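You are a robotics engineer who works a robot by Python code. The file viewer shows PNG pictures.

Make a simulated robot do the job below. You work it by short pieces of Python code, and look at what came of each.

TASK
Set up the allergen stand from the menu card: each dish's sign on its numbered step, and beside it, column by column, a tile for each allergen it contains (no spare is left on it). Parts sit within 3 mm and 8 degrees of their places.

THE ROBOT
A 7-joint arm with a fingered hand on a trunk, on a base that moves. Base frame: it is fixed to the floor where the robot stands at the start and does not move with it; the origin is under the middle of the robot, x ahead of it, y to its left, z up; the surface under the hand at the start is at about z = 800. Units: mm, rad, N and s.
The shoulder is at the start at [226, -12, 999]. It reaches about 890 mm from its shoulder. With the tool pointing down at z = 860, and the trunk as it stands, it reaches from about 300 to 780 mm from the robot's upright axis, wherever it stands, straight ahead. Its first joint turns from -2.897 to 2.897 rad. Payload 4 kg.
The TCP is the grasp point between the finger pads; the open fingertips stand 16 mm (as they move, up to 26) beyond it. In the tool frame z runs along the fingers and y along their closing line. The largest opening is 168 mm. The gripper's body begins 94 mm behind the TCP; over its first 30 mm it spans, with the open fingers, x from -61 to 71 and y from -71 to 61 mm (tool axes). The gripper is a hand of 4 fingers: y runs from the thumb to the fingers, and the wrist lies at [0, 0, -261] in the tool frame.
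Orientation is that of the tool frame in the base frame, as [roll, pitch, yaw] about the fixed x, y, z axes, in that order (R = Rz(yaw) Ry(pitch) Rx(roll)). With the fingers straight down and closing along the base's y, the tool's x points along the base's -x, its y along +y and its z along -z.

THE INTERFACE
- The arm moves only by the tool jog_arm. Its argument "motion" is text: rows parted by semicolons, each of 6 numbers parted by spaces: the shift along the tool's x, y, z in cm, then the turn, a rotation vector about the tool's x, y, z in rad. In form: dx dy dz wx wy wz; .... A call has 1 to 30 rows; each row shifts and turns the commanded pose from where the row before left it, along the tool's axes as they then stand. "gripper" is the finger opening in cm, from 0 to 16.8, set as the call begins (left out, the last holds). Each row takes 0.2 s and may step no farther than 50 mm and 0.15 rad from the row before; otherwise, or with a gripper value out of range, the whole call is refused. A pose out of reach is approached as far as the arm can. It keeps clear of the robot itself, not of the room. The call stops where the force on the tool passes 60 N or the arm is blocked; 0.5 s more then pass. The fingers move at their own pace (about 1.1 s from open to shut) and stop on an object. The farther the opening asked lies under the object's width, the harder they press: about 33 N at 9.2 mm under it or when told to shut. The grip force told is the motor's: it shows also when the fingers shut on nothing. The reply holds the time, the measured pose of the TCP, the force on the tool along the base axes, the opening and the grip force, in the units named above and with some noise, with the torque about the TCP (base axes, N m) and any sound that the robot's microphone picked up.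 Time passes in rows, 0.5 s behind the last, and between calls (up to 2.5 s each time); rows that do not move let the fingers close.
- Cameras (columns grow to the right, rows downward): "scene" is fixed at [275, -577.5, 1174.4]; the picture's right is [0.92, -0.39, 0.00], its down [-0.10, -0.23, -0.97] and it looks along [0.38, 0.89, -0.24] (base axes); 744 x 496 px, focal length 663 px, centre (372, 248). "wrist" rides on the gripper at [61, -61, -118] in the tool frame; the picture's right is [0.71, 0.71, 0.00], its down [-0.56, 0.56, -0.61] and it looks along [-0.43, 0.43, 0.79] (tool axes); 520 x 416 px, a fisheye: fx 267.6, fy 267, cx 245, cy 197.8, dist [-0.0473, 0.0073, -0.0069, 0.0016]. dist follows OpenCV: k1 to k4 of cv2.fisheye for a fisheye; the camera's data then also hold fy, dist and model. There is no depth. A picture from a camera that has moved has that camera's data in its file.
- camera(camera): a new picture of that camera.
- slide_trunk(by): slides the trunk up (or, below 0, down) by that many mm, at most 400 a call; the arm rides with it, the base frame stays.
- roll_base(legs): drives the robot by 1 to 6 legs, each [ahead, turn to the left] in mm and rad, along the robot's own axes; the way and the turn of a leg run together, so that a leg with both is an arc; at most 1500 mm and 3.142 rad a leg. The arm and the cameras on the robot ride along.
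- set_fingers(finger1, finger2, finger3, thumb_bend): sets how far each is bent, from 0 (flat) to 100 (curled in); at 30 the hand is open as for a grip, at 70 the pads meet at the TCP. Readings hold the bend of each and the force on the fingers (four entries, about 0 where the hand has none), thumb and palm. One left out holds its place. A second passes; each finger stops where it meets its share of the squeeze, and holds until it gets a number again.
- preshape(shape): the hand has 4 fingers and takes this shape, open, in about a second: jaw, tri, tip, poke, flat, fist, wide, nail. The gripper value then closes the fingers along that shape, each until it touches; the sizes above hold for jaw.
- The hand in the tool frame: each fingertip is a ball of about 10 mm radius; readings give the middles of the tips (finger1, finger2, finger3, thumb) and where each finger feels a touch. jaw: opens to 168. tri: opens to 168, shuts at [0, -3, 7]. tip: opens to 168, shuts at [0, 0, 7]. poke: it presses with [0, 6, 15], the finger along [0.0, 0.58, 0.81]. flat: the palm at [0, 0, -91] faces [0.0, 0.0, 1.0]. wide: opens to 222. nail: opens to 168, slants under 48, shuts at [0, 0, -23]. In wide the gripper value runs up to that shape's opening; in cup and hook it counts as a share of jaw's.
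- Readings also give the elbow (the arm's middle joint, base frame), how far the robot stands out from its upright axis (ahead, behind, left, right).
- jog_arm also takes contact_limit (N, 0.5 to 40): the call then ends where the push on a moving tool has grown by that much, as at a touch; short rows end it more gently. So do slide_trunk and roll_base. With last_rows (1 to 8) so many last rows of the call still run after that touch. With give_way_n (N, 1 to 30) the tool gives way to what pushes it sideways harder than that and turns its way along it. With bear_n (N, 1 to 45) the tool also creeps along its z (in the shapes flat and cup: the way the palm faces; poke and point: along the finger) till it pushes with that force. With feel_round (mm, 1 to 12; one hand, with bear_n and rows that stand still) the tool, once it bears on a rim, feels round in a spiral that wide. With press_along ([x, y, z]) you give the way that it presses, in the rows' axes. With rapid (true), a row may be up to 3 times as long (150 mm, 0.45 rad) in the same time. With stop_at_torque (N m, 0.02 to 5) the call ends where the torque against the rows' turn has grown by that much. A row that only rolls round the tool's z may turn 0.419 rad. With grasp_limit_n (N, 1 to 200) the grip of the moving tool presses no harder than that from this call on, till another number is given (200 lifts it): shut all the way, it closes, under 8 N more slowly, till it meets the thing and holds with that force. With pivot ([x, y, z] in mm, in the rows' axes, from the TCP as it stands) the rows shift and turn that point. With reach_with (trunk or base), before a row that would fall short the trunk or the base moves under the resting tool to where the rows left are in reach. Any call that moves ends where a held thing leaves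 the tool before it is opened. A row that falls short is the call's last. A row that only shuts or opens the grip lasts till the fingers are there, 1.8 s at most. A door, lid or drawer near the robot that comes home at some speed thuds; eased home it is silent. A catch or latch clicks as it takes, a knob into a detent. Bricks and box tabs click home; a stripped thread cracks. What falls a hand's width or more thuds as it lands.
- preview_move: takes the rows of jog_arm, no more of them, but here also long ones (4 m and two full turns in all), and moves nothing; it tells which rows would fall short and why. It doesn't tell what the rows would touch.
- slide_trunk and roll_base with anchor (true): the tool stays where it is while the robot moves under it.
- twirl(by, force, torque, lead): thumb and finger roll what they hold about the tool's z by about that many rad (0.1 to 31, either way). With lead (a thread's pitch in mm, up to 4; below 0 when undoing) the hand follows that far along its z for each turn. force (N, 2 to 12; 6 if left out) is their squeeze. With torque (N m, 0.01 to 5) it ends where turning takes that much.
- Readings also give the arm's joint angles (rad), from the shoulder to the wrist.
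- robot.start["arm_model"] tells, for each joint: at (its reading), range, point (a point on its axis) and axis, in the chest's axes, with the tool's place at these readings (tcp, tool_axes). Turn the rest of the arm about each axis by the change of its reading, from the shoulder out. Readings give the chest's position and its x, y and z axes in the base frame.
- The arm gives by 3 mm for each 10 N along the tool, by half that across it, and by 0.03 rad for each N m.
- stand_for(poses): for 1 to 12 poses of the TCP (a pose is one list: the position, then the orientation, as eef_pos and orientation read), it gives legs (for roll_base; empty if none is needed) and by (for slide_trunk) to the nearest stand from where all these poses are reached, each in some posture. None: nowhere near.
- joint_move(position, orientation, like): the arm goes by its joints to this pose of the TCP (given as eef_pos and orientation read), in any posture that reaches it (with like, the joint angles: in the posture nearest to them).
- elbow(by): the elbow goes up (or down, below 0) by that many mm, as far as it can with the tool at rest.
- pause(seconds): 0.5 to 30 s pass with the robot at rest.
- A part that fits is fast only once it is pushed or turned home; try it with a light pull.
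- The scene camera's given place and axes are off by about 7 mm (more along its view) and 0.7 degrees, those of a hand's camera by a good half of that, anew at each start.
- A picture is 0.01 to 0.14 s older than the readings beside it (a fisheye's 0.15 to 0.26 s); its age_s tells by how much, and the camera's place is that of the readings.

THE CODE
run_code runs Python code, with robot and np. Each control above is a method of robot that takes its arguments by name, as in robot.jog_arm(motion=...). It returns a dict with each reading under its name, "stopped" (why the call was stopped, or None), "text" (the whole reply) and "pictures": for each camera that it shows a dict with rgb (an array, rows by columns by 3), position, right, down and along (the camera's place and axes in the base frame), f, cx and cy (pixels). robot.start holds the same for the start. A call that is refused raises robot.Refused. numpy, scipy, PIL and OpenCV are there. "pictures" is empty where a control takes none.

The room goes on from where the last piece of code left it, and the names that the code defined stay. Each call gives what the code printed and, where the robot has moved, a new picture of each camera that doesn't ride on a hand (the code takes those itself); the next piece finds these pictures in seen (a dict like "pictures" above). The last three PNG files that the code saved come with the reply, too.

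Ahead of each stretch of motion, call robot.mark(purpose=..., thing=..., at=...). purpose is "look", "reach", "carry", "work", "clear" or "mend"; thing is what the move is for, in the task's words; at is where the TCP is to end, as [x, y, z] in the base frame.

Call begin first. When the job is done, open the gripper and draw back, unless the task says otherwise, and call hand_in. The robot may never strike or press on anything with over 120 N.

Request:
begin()

```text
The code runs in /workdir/runs/start0.
time_s: 0.0
eef_pos: [434.8, 23.7, 1128.4]
orientation: [3.141, 0.0, -3.14]
ft_force: [-0.5, 0.0, 0.0]
torque: [0.0, 0.0, 0.02]
width: 167.9
gripper_force: 0.1
shape: jaw
bend: [30.0, 30.0, 30.0, 30.0]
finger forces: [0.1, 0.1, 0.1, 0.0, 0.1, 0.1]
fingertips: [[93.4, -0.2, 7.5], [0.3, 94.2, 7.3], [-93.4, -0.2, 7.7], [0.1, -93.7, 7.0]]
joint angles: [0.07, -0.237, -0.412, 1.913, -0.002, 1.641, -1.401]
elbow: [158.9, -24.4, 1331.6]
trunk travel left (down, up): [-562.0, 28.0]
robot x, y, heading: [1.7, 3.5, 0.0]
stands out: [539.0, 255.0, 267.0, 267.0]
chest position: [0.6, -0.5, 1077.9]
chest axes: [[1.0, 0.0, 0.0], [0.0, 1.0, -0.0001], [0.0, 0.0001, 1.0]]
at 0 s; pictures: scene
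```

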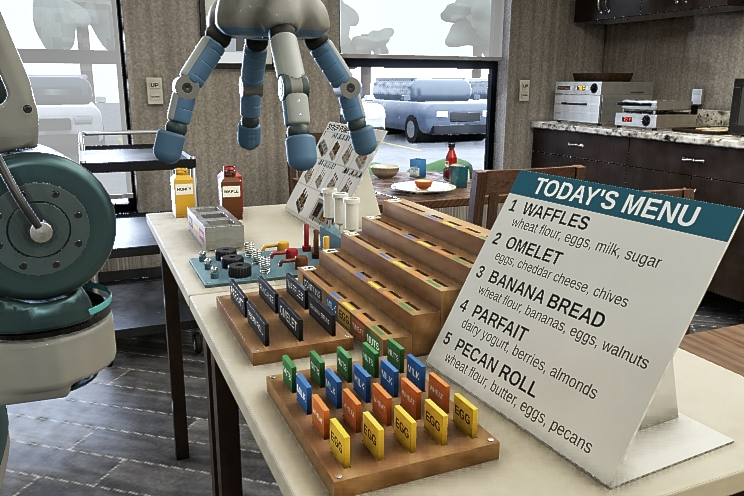

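```python
from PIL import Image
import json
print({k:(v if k!='pictures' else None) for k,v in robot.start.items()})
s=robot.camera(camera='scene'); w=robot.camera(camera='wrist')
print(w['text'])
ps=s['pictures']['scene']; pw=w['pictures']['wrist']
print({k:v for k,v in ps.items() if k!='rgb'}); print({k:v for k,v in pw.items() if k!='rgb'})
Image.fromarray(ps['rgb']).crop((180,180,520,496)).resize((1360,1264),Image.LANCZOS).save('s.png')
Image.fromarray(pw['rgb']).resize((1300,1040),Image.LANCZOS).save('w.png')
Image.fromarray(ps['rgb']).crop((420,160,744,496)).resize((972,1008),Image.LANCZOS).save('m.png')
```

```text
{'stopped': None, 'text': 'time_s: 0.0\neef_pos: [434.8, 23.7, 1128.4]\norientation: [3.141, 0.0, -3.14]\nft_force: [-0.5, 0.0, 0.0]\ntorque: [0.0, 0.0, 0.02]\nwidth: 167.9\ngripper_force: 0.1\nshape: jaw\nbend: [30.0, 30.0, 30.0, 30.0]\nfinger forces: [0.1, 0.1, 0.1, 0.0, 0.1, 0.1]\nfingertips: [[93.4, -0.2, 7.5], [0.3, 94.2, 7.3], [-93.4, -0.2, 7.7], [0.1, -93.7, 7.0]]\njoint angles: [0.07, -0.237, -0.412, 1.913, -0.002, 1.641, -1.401]\nelbow: [158.9, -24.4, 1331.6]\ntrunk travel left (down, up): [-562.0, 28.0]\nrobot x, y, heading: [1.7, 3.5, 0.0]\nstands out: [539.0, 255.0, 267.0, 267.0]\nchest position: [0.6, -0.5, 1077.9]\nchest axes: [[1.0, 0.0, 0.0], [0.0, 1.0, -0.0001], [0.0, 0.0001, 1.0]]', 'time_s': 0.0, 'eef_pos': [434.8, 23.7, 1128.4], 'orientation': [3.141, 0.0, -3.14], 'ft_force': [-0.5, 0.0, 0.0], 'torque': [0.0, 0.0, 0.02], 'width': 167.9, 'gripper_force': 0.1, 'shape': 'jaw', 'bend': [30.0, 30.0, 30.0, 30.0], 'finger forces': [0.1, 0.1, 0.1, 0.0, 0.1, 0.1], 'fingertips': [[93.4, -0.2, 7.5], [0.3, 94.2, 7.3], [-93.4, -0.2, 7.7], [0.1, -93.7, 7.0]], 'joint angles': [0.07, -0.237, -0.412, 1.913, -0.002, 1.641, -1.401], 'elbow': [158.9, -24.4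, 1331.6], 'trunk travel left (down, up)': [-562.0, 28.0], 'robot x, y, heading': [1.7, 3.5, 0.0], 'stands out': [539.0, 255.0, 267.0, 267.0], 'chest position': [0.6, -0.5, 1077.9], 'chest axes': [[1.0, 0.0, 0.0], [0.0, 1.0, -0.0001], [0.0, 0.0001, 1.0]], 'pictures': None, 'arm_model': {'at': [0.06981, -0.23754, -0.4119, 1.91358, -0.00157, 1.63991, -1.40167], 'range': [[-2.86234, 2.86234], [-2.35619, 2.35619], [-1.46608, 2.05949], [0.03491, 2.56563], [-1.46608, 1.46608], [-2.00713, 2.00713], [-3.00197, 3.00197]], 'point': [[60.0, -0.1, -159.7], [225.6, -11.6, -79.7], [225.6, -11.7, 0.1], [154.5, -23.7, 254.8], [360.2, 11.1, 305.3], [433.8, 23.7, 310.4], [433.8, 23.7, 240.4]], 'axis': [[0.0, 0.0001, -1.0], [0.0, 0.0001, -1.0], [-0.1669, 0.986, 0.0001], [-0.1669, 0.986, 0.0001], [0.0681, 0.0116, -0.9976], [-0.1684, 0.9857, 0.0], [0.0, 0.0, -1.0]], 'slides': [False, False, False, False, False, False, False], 'tcp': [433.8, 23.7, 49.7], 'tool_axes': [[-1.0, 0.0, 0.0], [0.0, 1.0, 0.0], [0.0, 0.0, -1.0]]}}
taken
{'position': array([ 275. , -577.5, 1174.4]), 'right': array([ 0.9213, -0.3889,  0.    ]), 'down': array([-0.0952, -0.2256, -0.9695]), 'along': array([ 0.3771,  0.8932, -0.2449]), 'f': 662.8, 'cx': 372.0, 'cy': 248.0, 'age_s': 0.036}
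{'position': array([ 372.2,  -37.4, 1247.6]), 'right': array([-7.072e-01,  7.070e-01,  6.000e-04]), 'down': array([0.5575, 0.5573, 0.6153]), 'along': array([ 0.4347,  0.4354, -0.7883]), 'f': 267.6, 'cx': 245.0, 'cy': 197.8, 'fy': 267.0, 'dist': array([-0.0473,  0.0073, -0.0069,  0.0016]), 'model': 'fisheye', 'age_s': 0.196}
at 0 s; pictures: s.png, w.png, m.png
```

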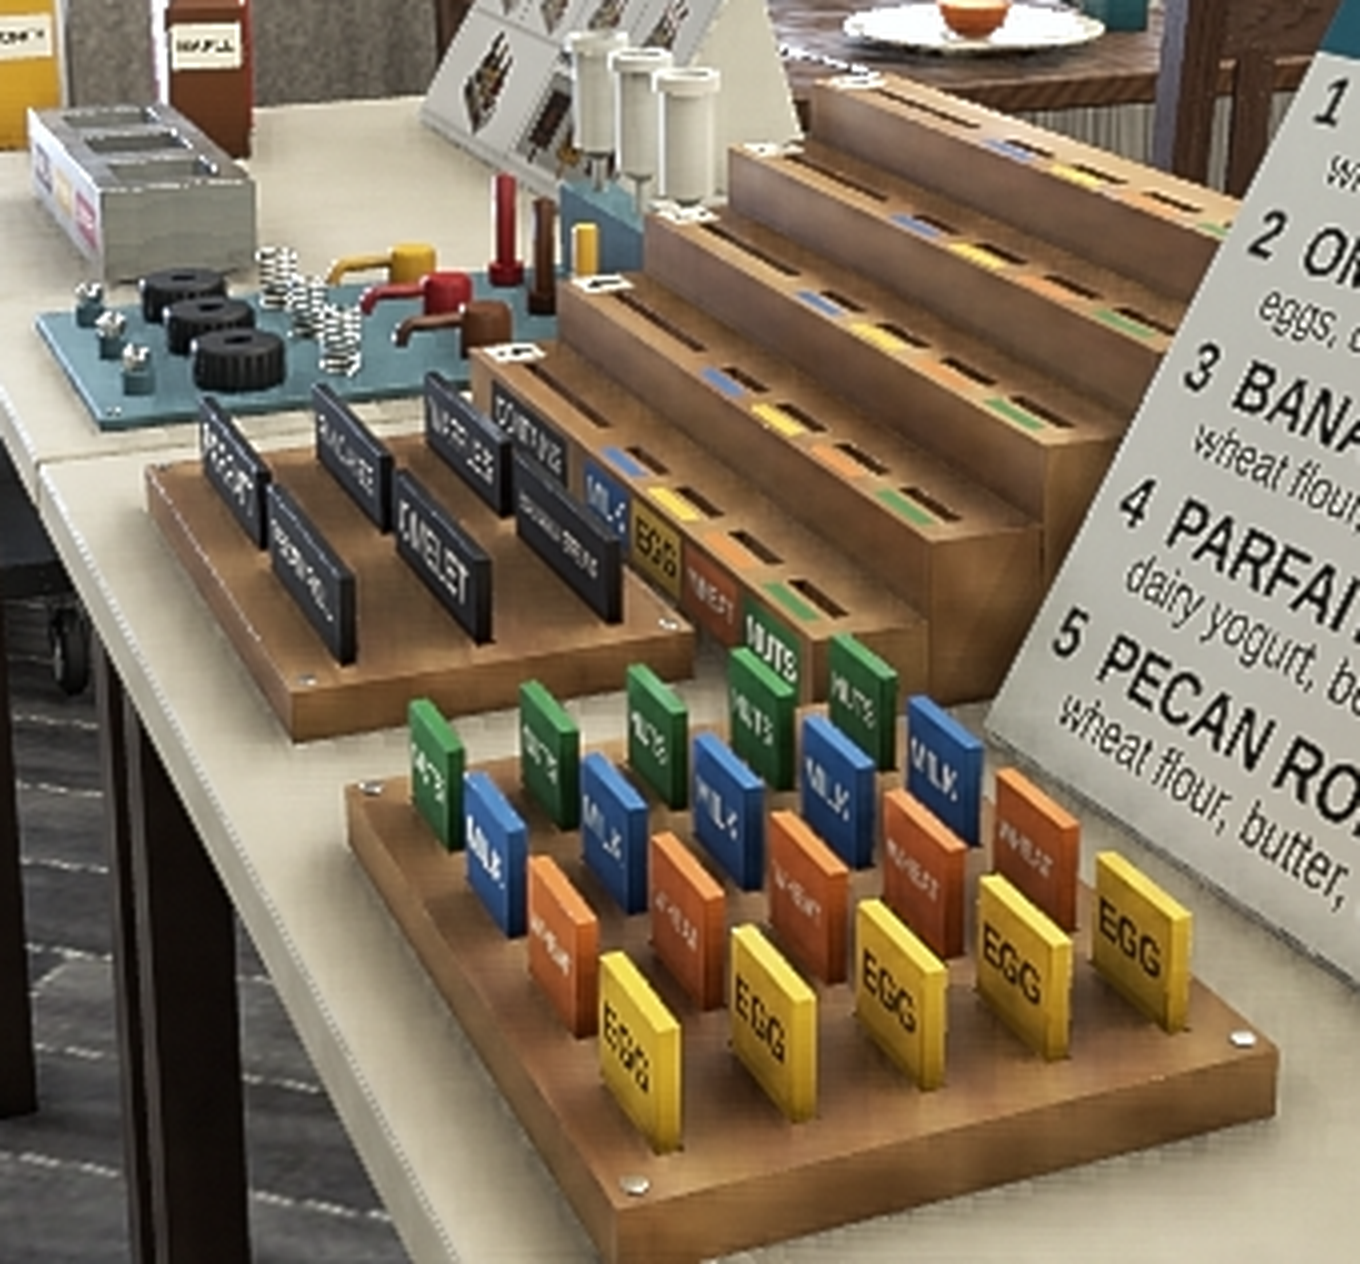

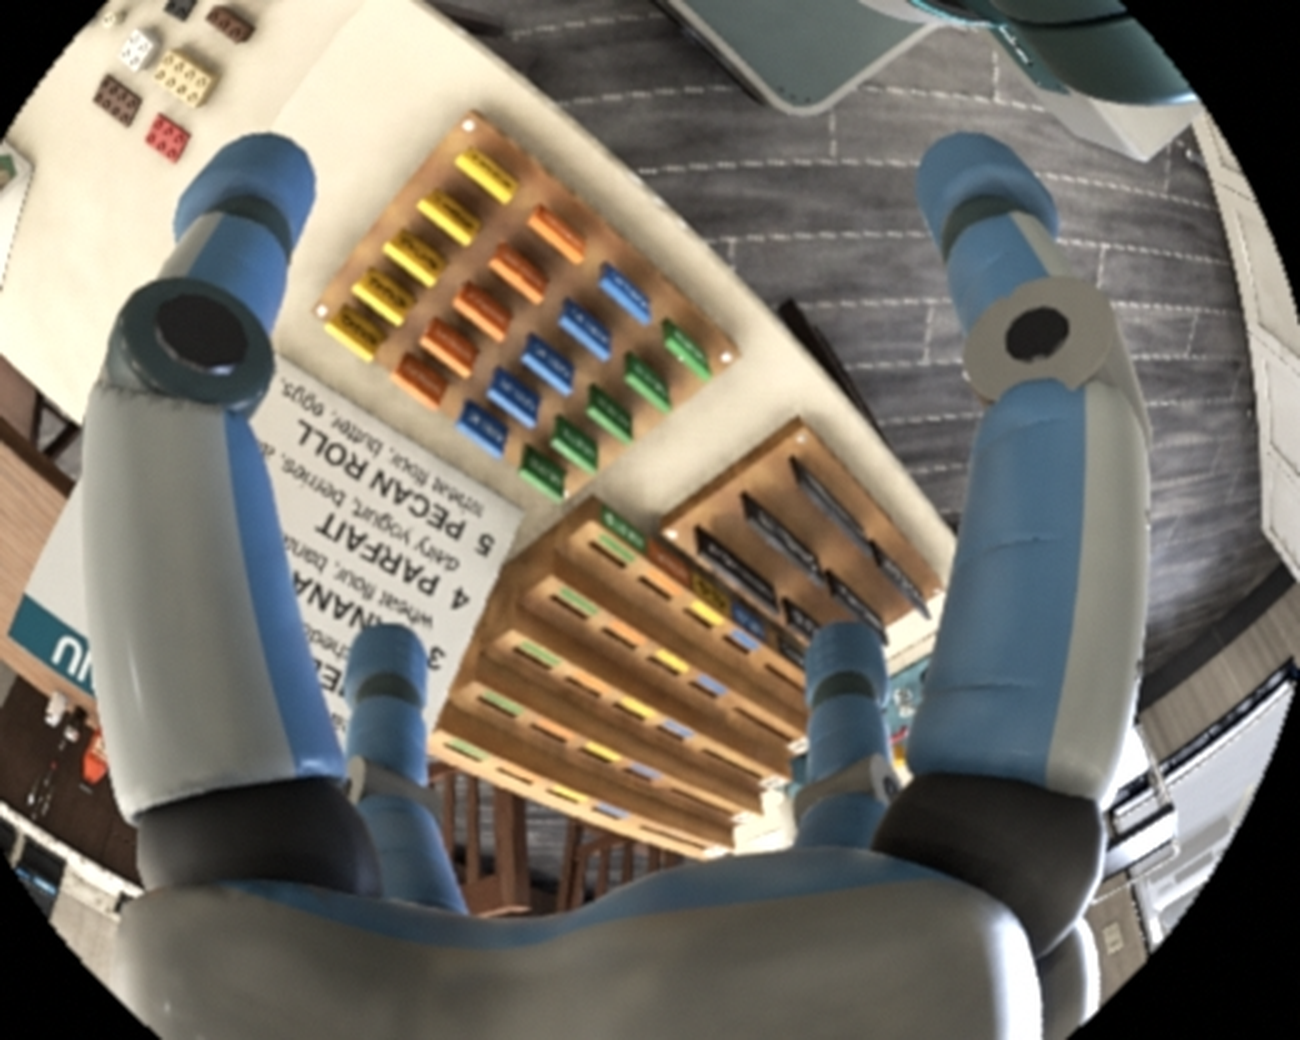

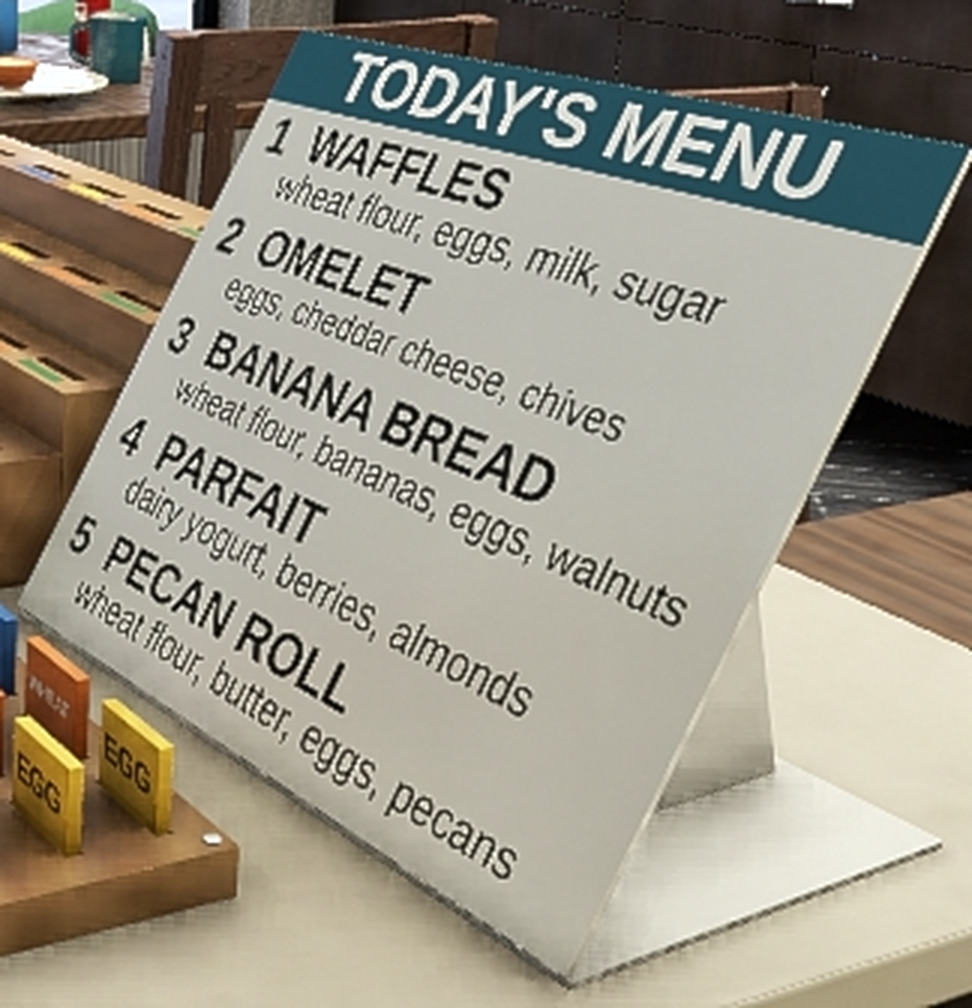

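```python
import time, cv2
from scipy.spatial.transform import Rotation as Rot
def grab(cam,n=6):
    ims=[];ps=[]
    for i in range(n):
        p=robot.camera(camera=cam)['pictures'][cam]; ims.append(p['rgb'].astype(np.float32)); ps.append(p)
    q=dict(ps[-1]); q['rgb']=np.mean(ims,0); q['sd']=np.std(ims,0).mean()
    for k in ['position','right','down','along']: q[k]=np.mean([p[k] for p in ps],0)
    q['allpos']=np.array([p['position'] for p in ps])
    return q
t=time.time()
S0=grab('scene',10); W0=grab('wrist',10)
print(time.time()-t,S0['sd'],W0['sd'],W0['allpos'])
def Rc(p): return np.array([p['right'],p['down'],p['along']])
def proj(p,X):
    X=np.atleast_2d(np.array(X,float)); c=(X-p['position'])@Rc(p).T
    if 'dist' in p:
        r=np.hypot(c[:,0],c[:,1]); th=np.arctan2(r,c[:,2]); k=p['dist']
        td=th*(1+k[0]*th**2+k[1]*th**4+k[2]*th**6+k[3]*th**8)
        return np.c_[p['cx']+p['f']*td*c[:,0]/np.maximum(r,1e-9), p['cy']+p['fy']*td*c[:,1]/np.maximum(r,1e-9)]
    return np.c_[p['cx']+p['f']*c[:,0]/c[:,2],p['cy']+p['f']*c[:,1]/c[:,2]]
def ray(p,uv):
    uv=np.atleast_2d(np.array(uv,float))
    if 'dist' in p:
        x=(uv[:,0]-p['cx'])/p['f']; y=(uv[:,1]-p['cy'])/p['fy']; td=np.hypot(x,y); th=td.copy(); k=p['dist']
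        for i in range(20): th=td/(1+k[0]*th**2+k[1]*th**4+k[2]*th**6+k[3]*th**8)
        c=np.c_[np.sin(th)*x/np.maximum(td,1e-9),np.sin(th)*y/np.maximum(td,1e-9),np.cos(th)]
    else:
        c=np.c_[(uv[:,0]-p['cx'])/p['f'],(uv[:,1]-p['cy'])/p['f'],np.ones(len(uv))]
    d=c@Rc(p); return d/np.linalg.norm(d,axis=1)[:,None]
def onz(p,uv,z):
    d=ray(p,uv); return p['position']+d*((z-p['position'][2])/d[:,2])[:,None]
def tri(obs):
    A=np.zeros((3,3));b=np.zeros(3)
    for p,uv in obs:
        d=ray(p,uv)[0]; M=np.eye(3)-np.outer(d,d); A+=M; b+=M@p['position']
    X=np.linalg.solve(A,b); return X,[np.round(proj(p,X)[0]-uv,1) for p,uv in obs]
def crop(p,box,sc,name,grid=10,pts=None,lines=None,gain=1.0,gamma=1.0):
    x0,y0,x1,y1=box
    im=np.clip(255*(np.clip(p['rgb']*gain,0,255)/255)**gamma,0,255).astype(np.uint8)[y0:y1,x0:x1]
    im=cv2.resize(im,None,fx=sc,fy=sc,interpolation=cv2.INTER_CUBIC); im=np.ascontiguousarray(im)
    f=lambda u,v:(int(round(((u-x0+.5)*sc-.5)*16)),int(round(((v-y0+.5)*sc-.5)*16)))
    if grid:
        for u in range((x0//grid+1)*grid,x1,grid):
            a=f(u,y0)[0]//16; cv2.line(im,(a,0),(a,8),(255,0,255),1); cv2.putText(im,str(u),(a-12,20),0,.35,(255,0,255),1)
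        for v in range((y0//grid+1)*grid,y1,grid):
            a=f(x0,v)[1]//16; cv2.line(im,(0,a),(8,a),(255,0,255),1); cv2.putText(im,str(v),(10,a+4),0,.35,(255,0,255),1)
    if pts is not None:
        for u,v in pts: cv2.circle(im,f(u,v),40,(255,0,0),1,cv2.LINE_AA,4)
    if lines is not None:
        for L in lines:
            for a,b in zip(L[:-1],L[1:]): cv2.line(im,f(*a),f(*b),(0,255,255),1,cv2.LINE_AA,4)
    Image.fromarray(im).save(name); return im
crop(S0,(200,260,370,380),8,'a.png',gamma=.8);
crop(S0,(290,185,490,365),7,'b.png');
crop(W0,(110,30,390,350),4,'c.png');
# silver screws
sw=lambda x,y:((x+.5)/2.5-.5,(y+.5)/2.5-.5)
ss=lambda x,y:(180+(x+.5)/4-.5,180+(y+.5)/4-.5)
for a,b in [((635,1185),(469,125)),((1243,1039),(321,311)),((370,789),(726,357)),((307,680),(801,437)),((668,624),(672,534))]:
    print(tri([(S0,ss(*a)),(W0,sw(*b))]))
```

```text
7.842462778091431 0.6943258 5.436351 [[ 372.2  -37.4 1247.6]
 [ 372.2  -37.4 1247.6]
 [ 372.2  -37.4 1247.6]
 [ 372.2  -37.4 1247.6]
 [ 372.2  -37.4 1247.6]
 [ 372.2  -37.4 1247.6]
 [ 372.2  -37.4 1247.6]
 [ 372.2  -37.4 1247.6]
 [ 372.2  -37.4 1247.6]
 [ 372.2  -37.4 1247.6]]
(array([458.54676783, -72.69261007, 825.30665985]), [array([ 3.8, -1.2]), array([ 1.8, -1.4])])
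(array([625.45398599, -70.63006032, 826.58446   ]), [array([ 6. , -3.9]), array([ 3. , -2.7])])
(array([458.98934391, 167.9886228 , 818.65543732]), [array([ 2.8, -0.6]), array([ 1.6, -1. ])])
(array([461.03181178, 264.33817862, 816.81419055]), [array([ 2. , -0.3]), array([ 1.1, -0.7])])
(array([596.64227199, 264.83401736, 818.2350001 ]), [array([ 3.8, -1.6]), array([ 2.2, -1.7])])
at 0 s; pictures: a.png, b.png, c.png
```

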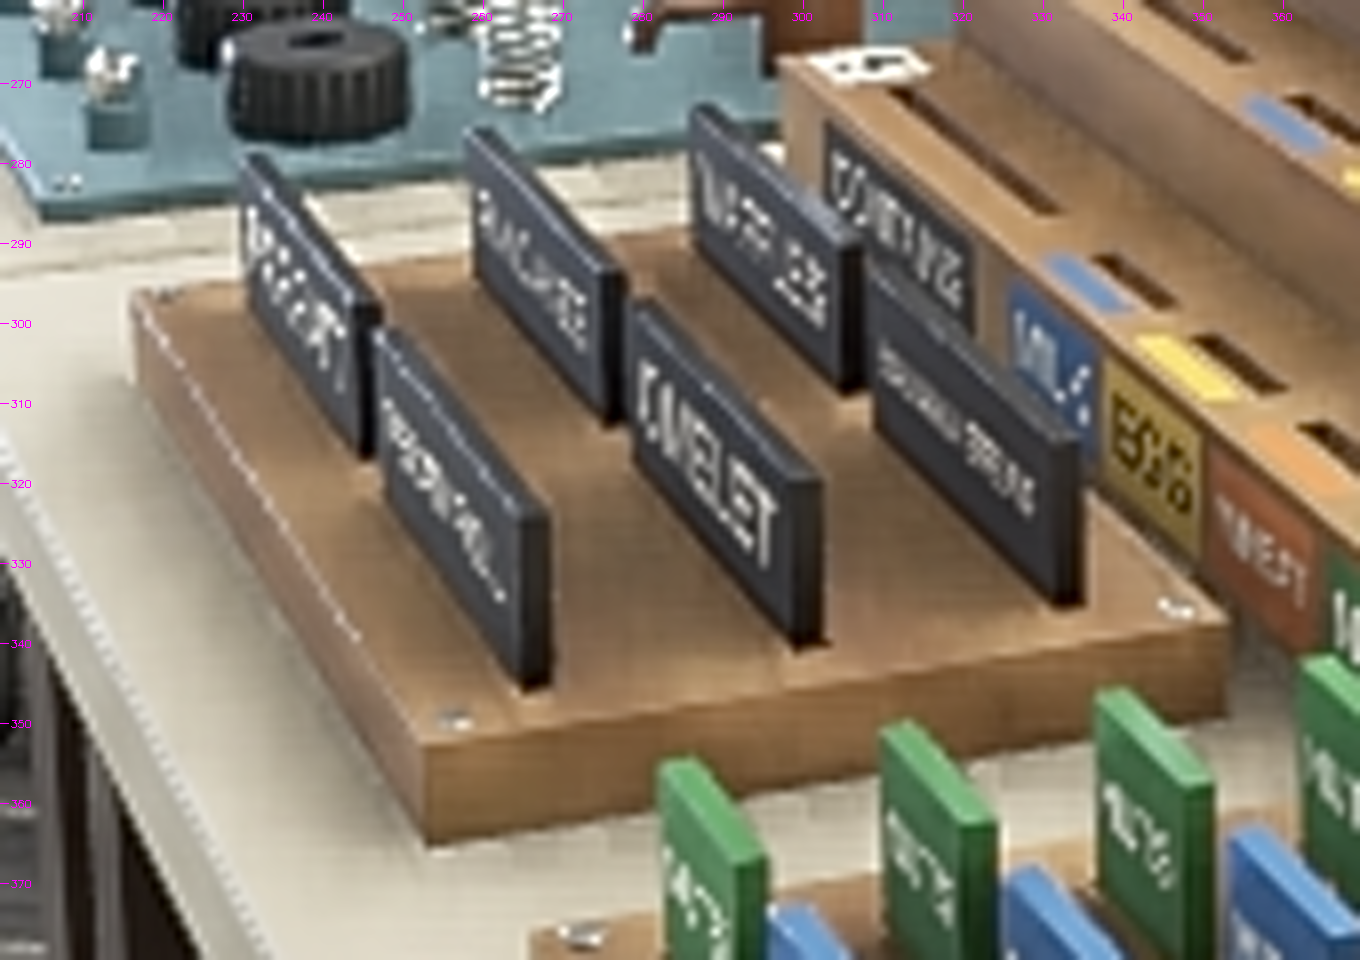

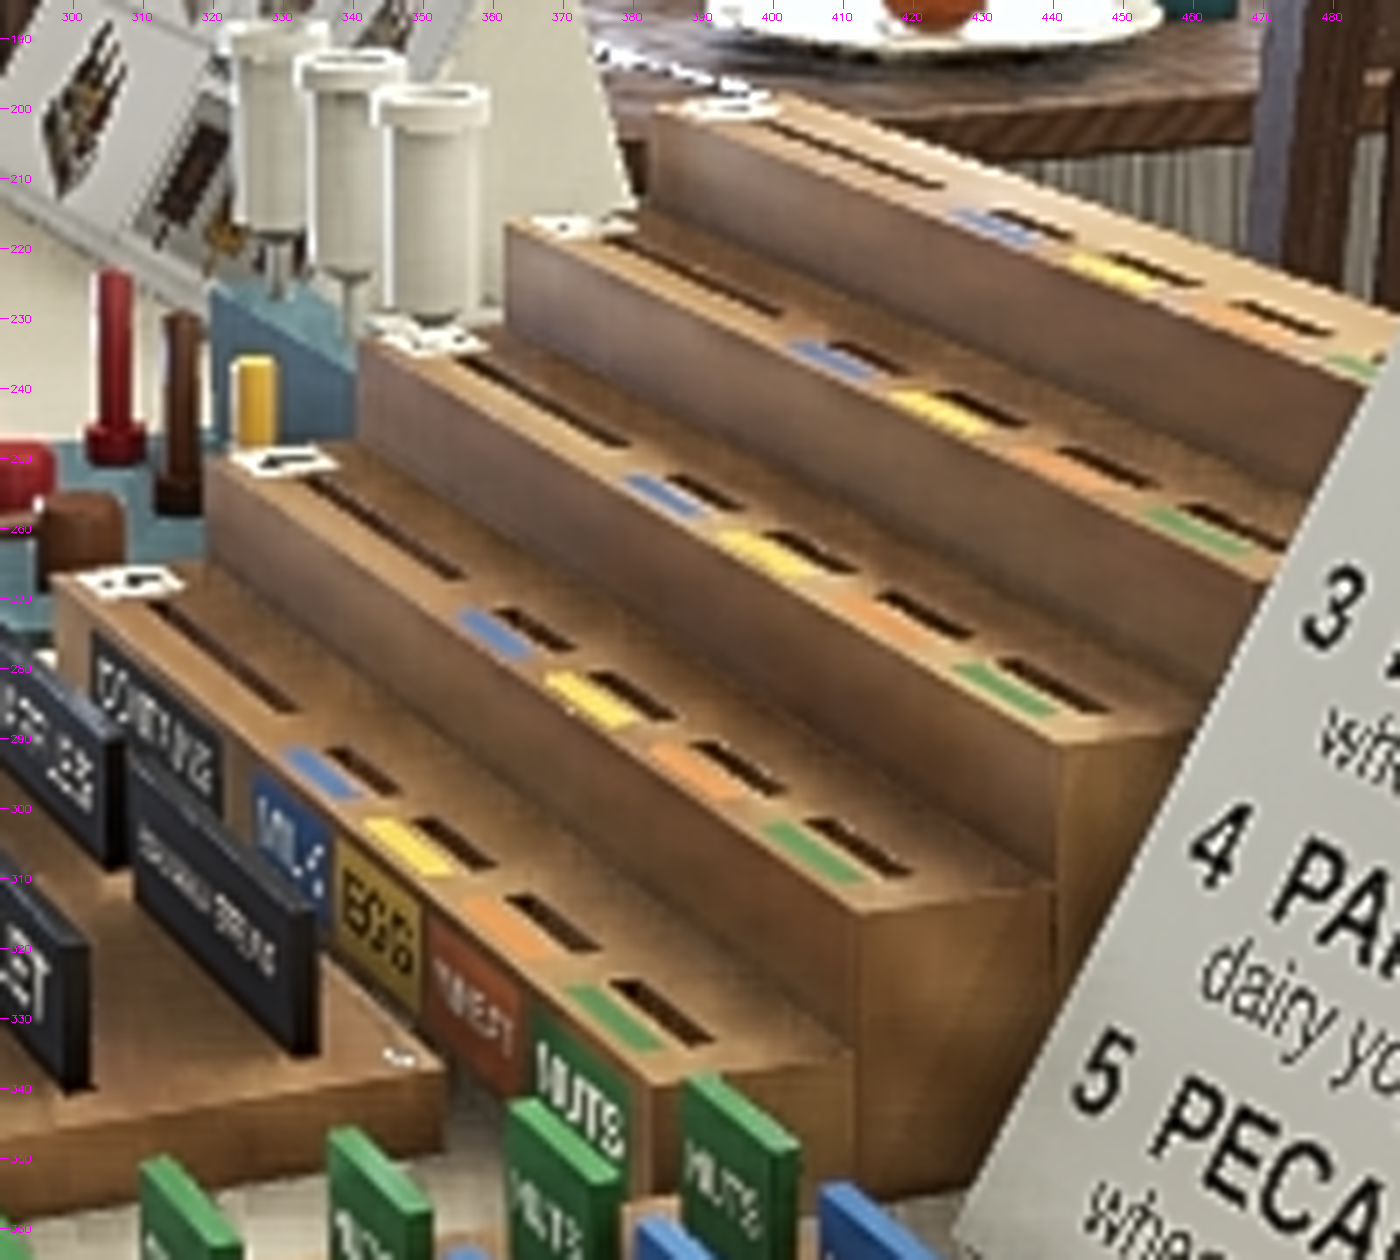

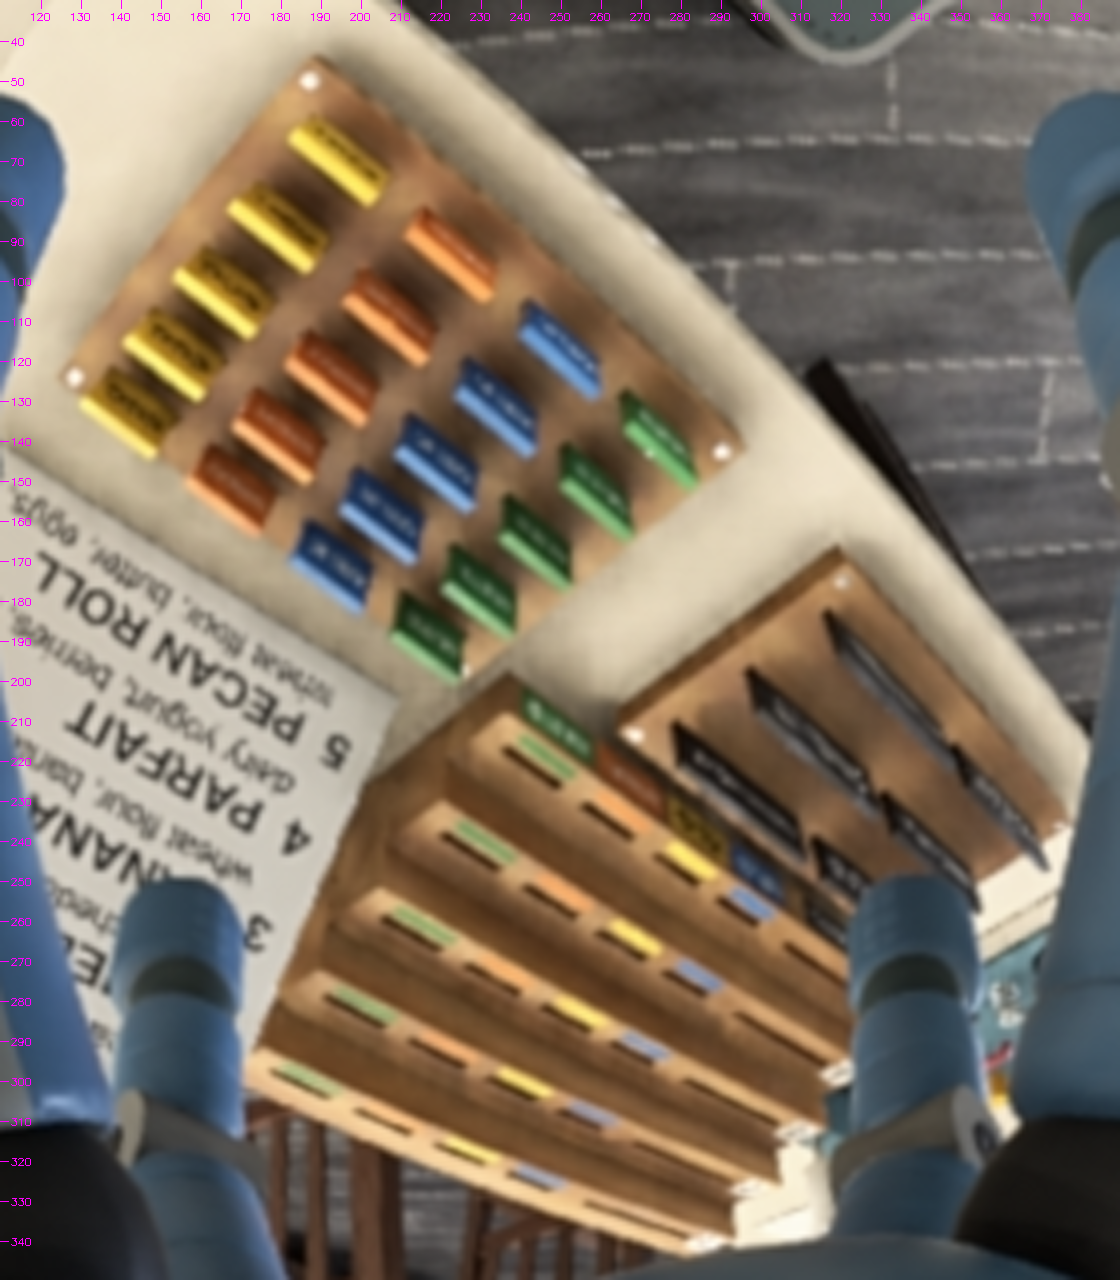

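```python
crop(S0,(260,330,400,430),10,'a.png');
crop(S0,(370,330,510,470),9,'b.png');
crop(S0,(290,395,430,496),10,'c.png');
```

```text
at 0 s; pictures: a.png, b.png, c.png
```

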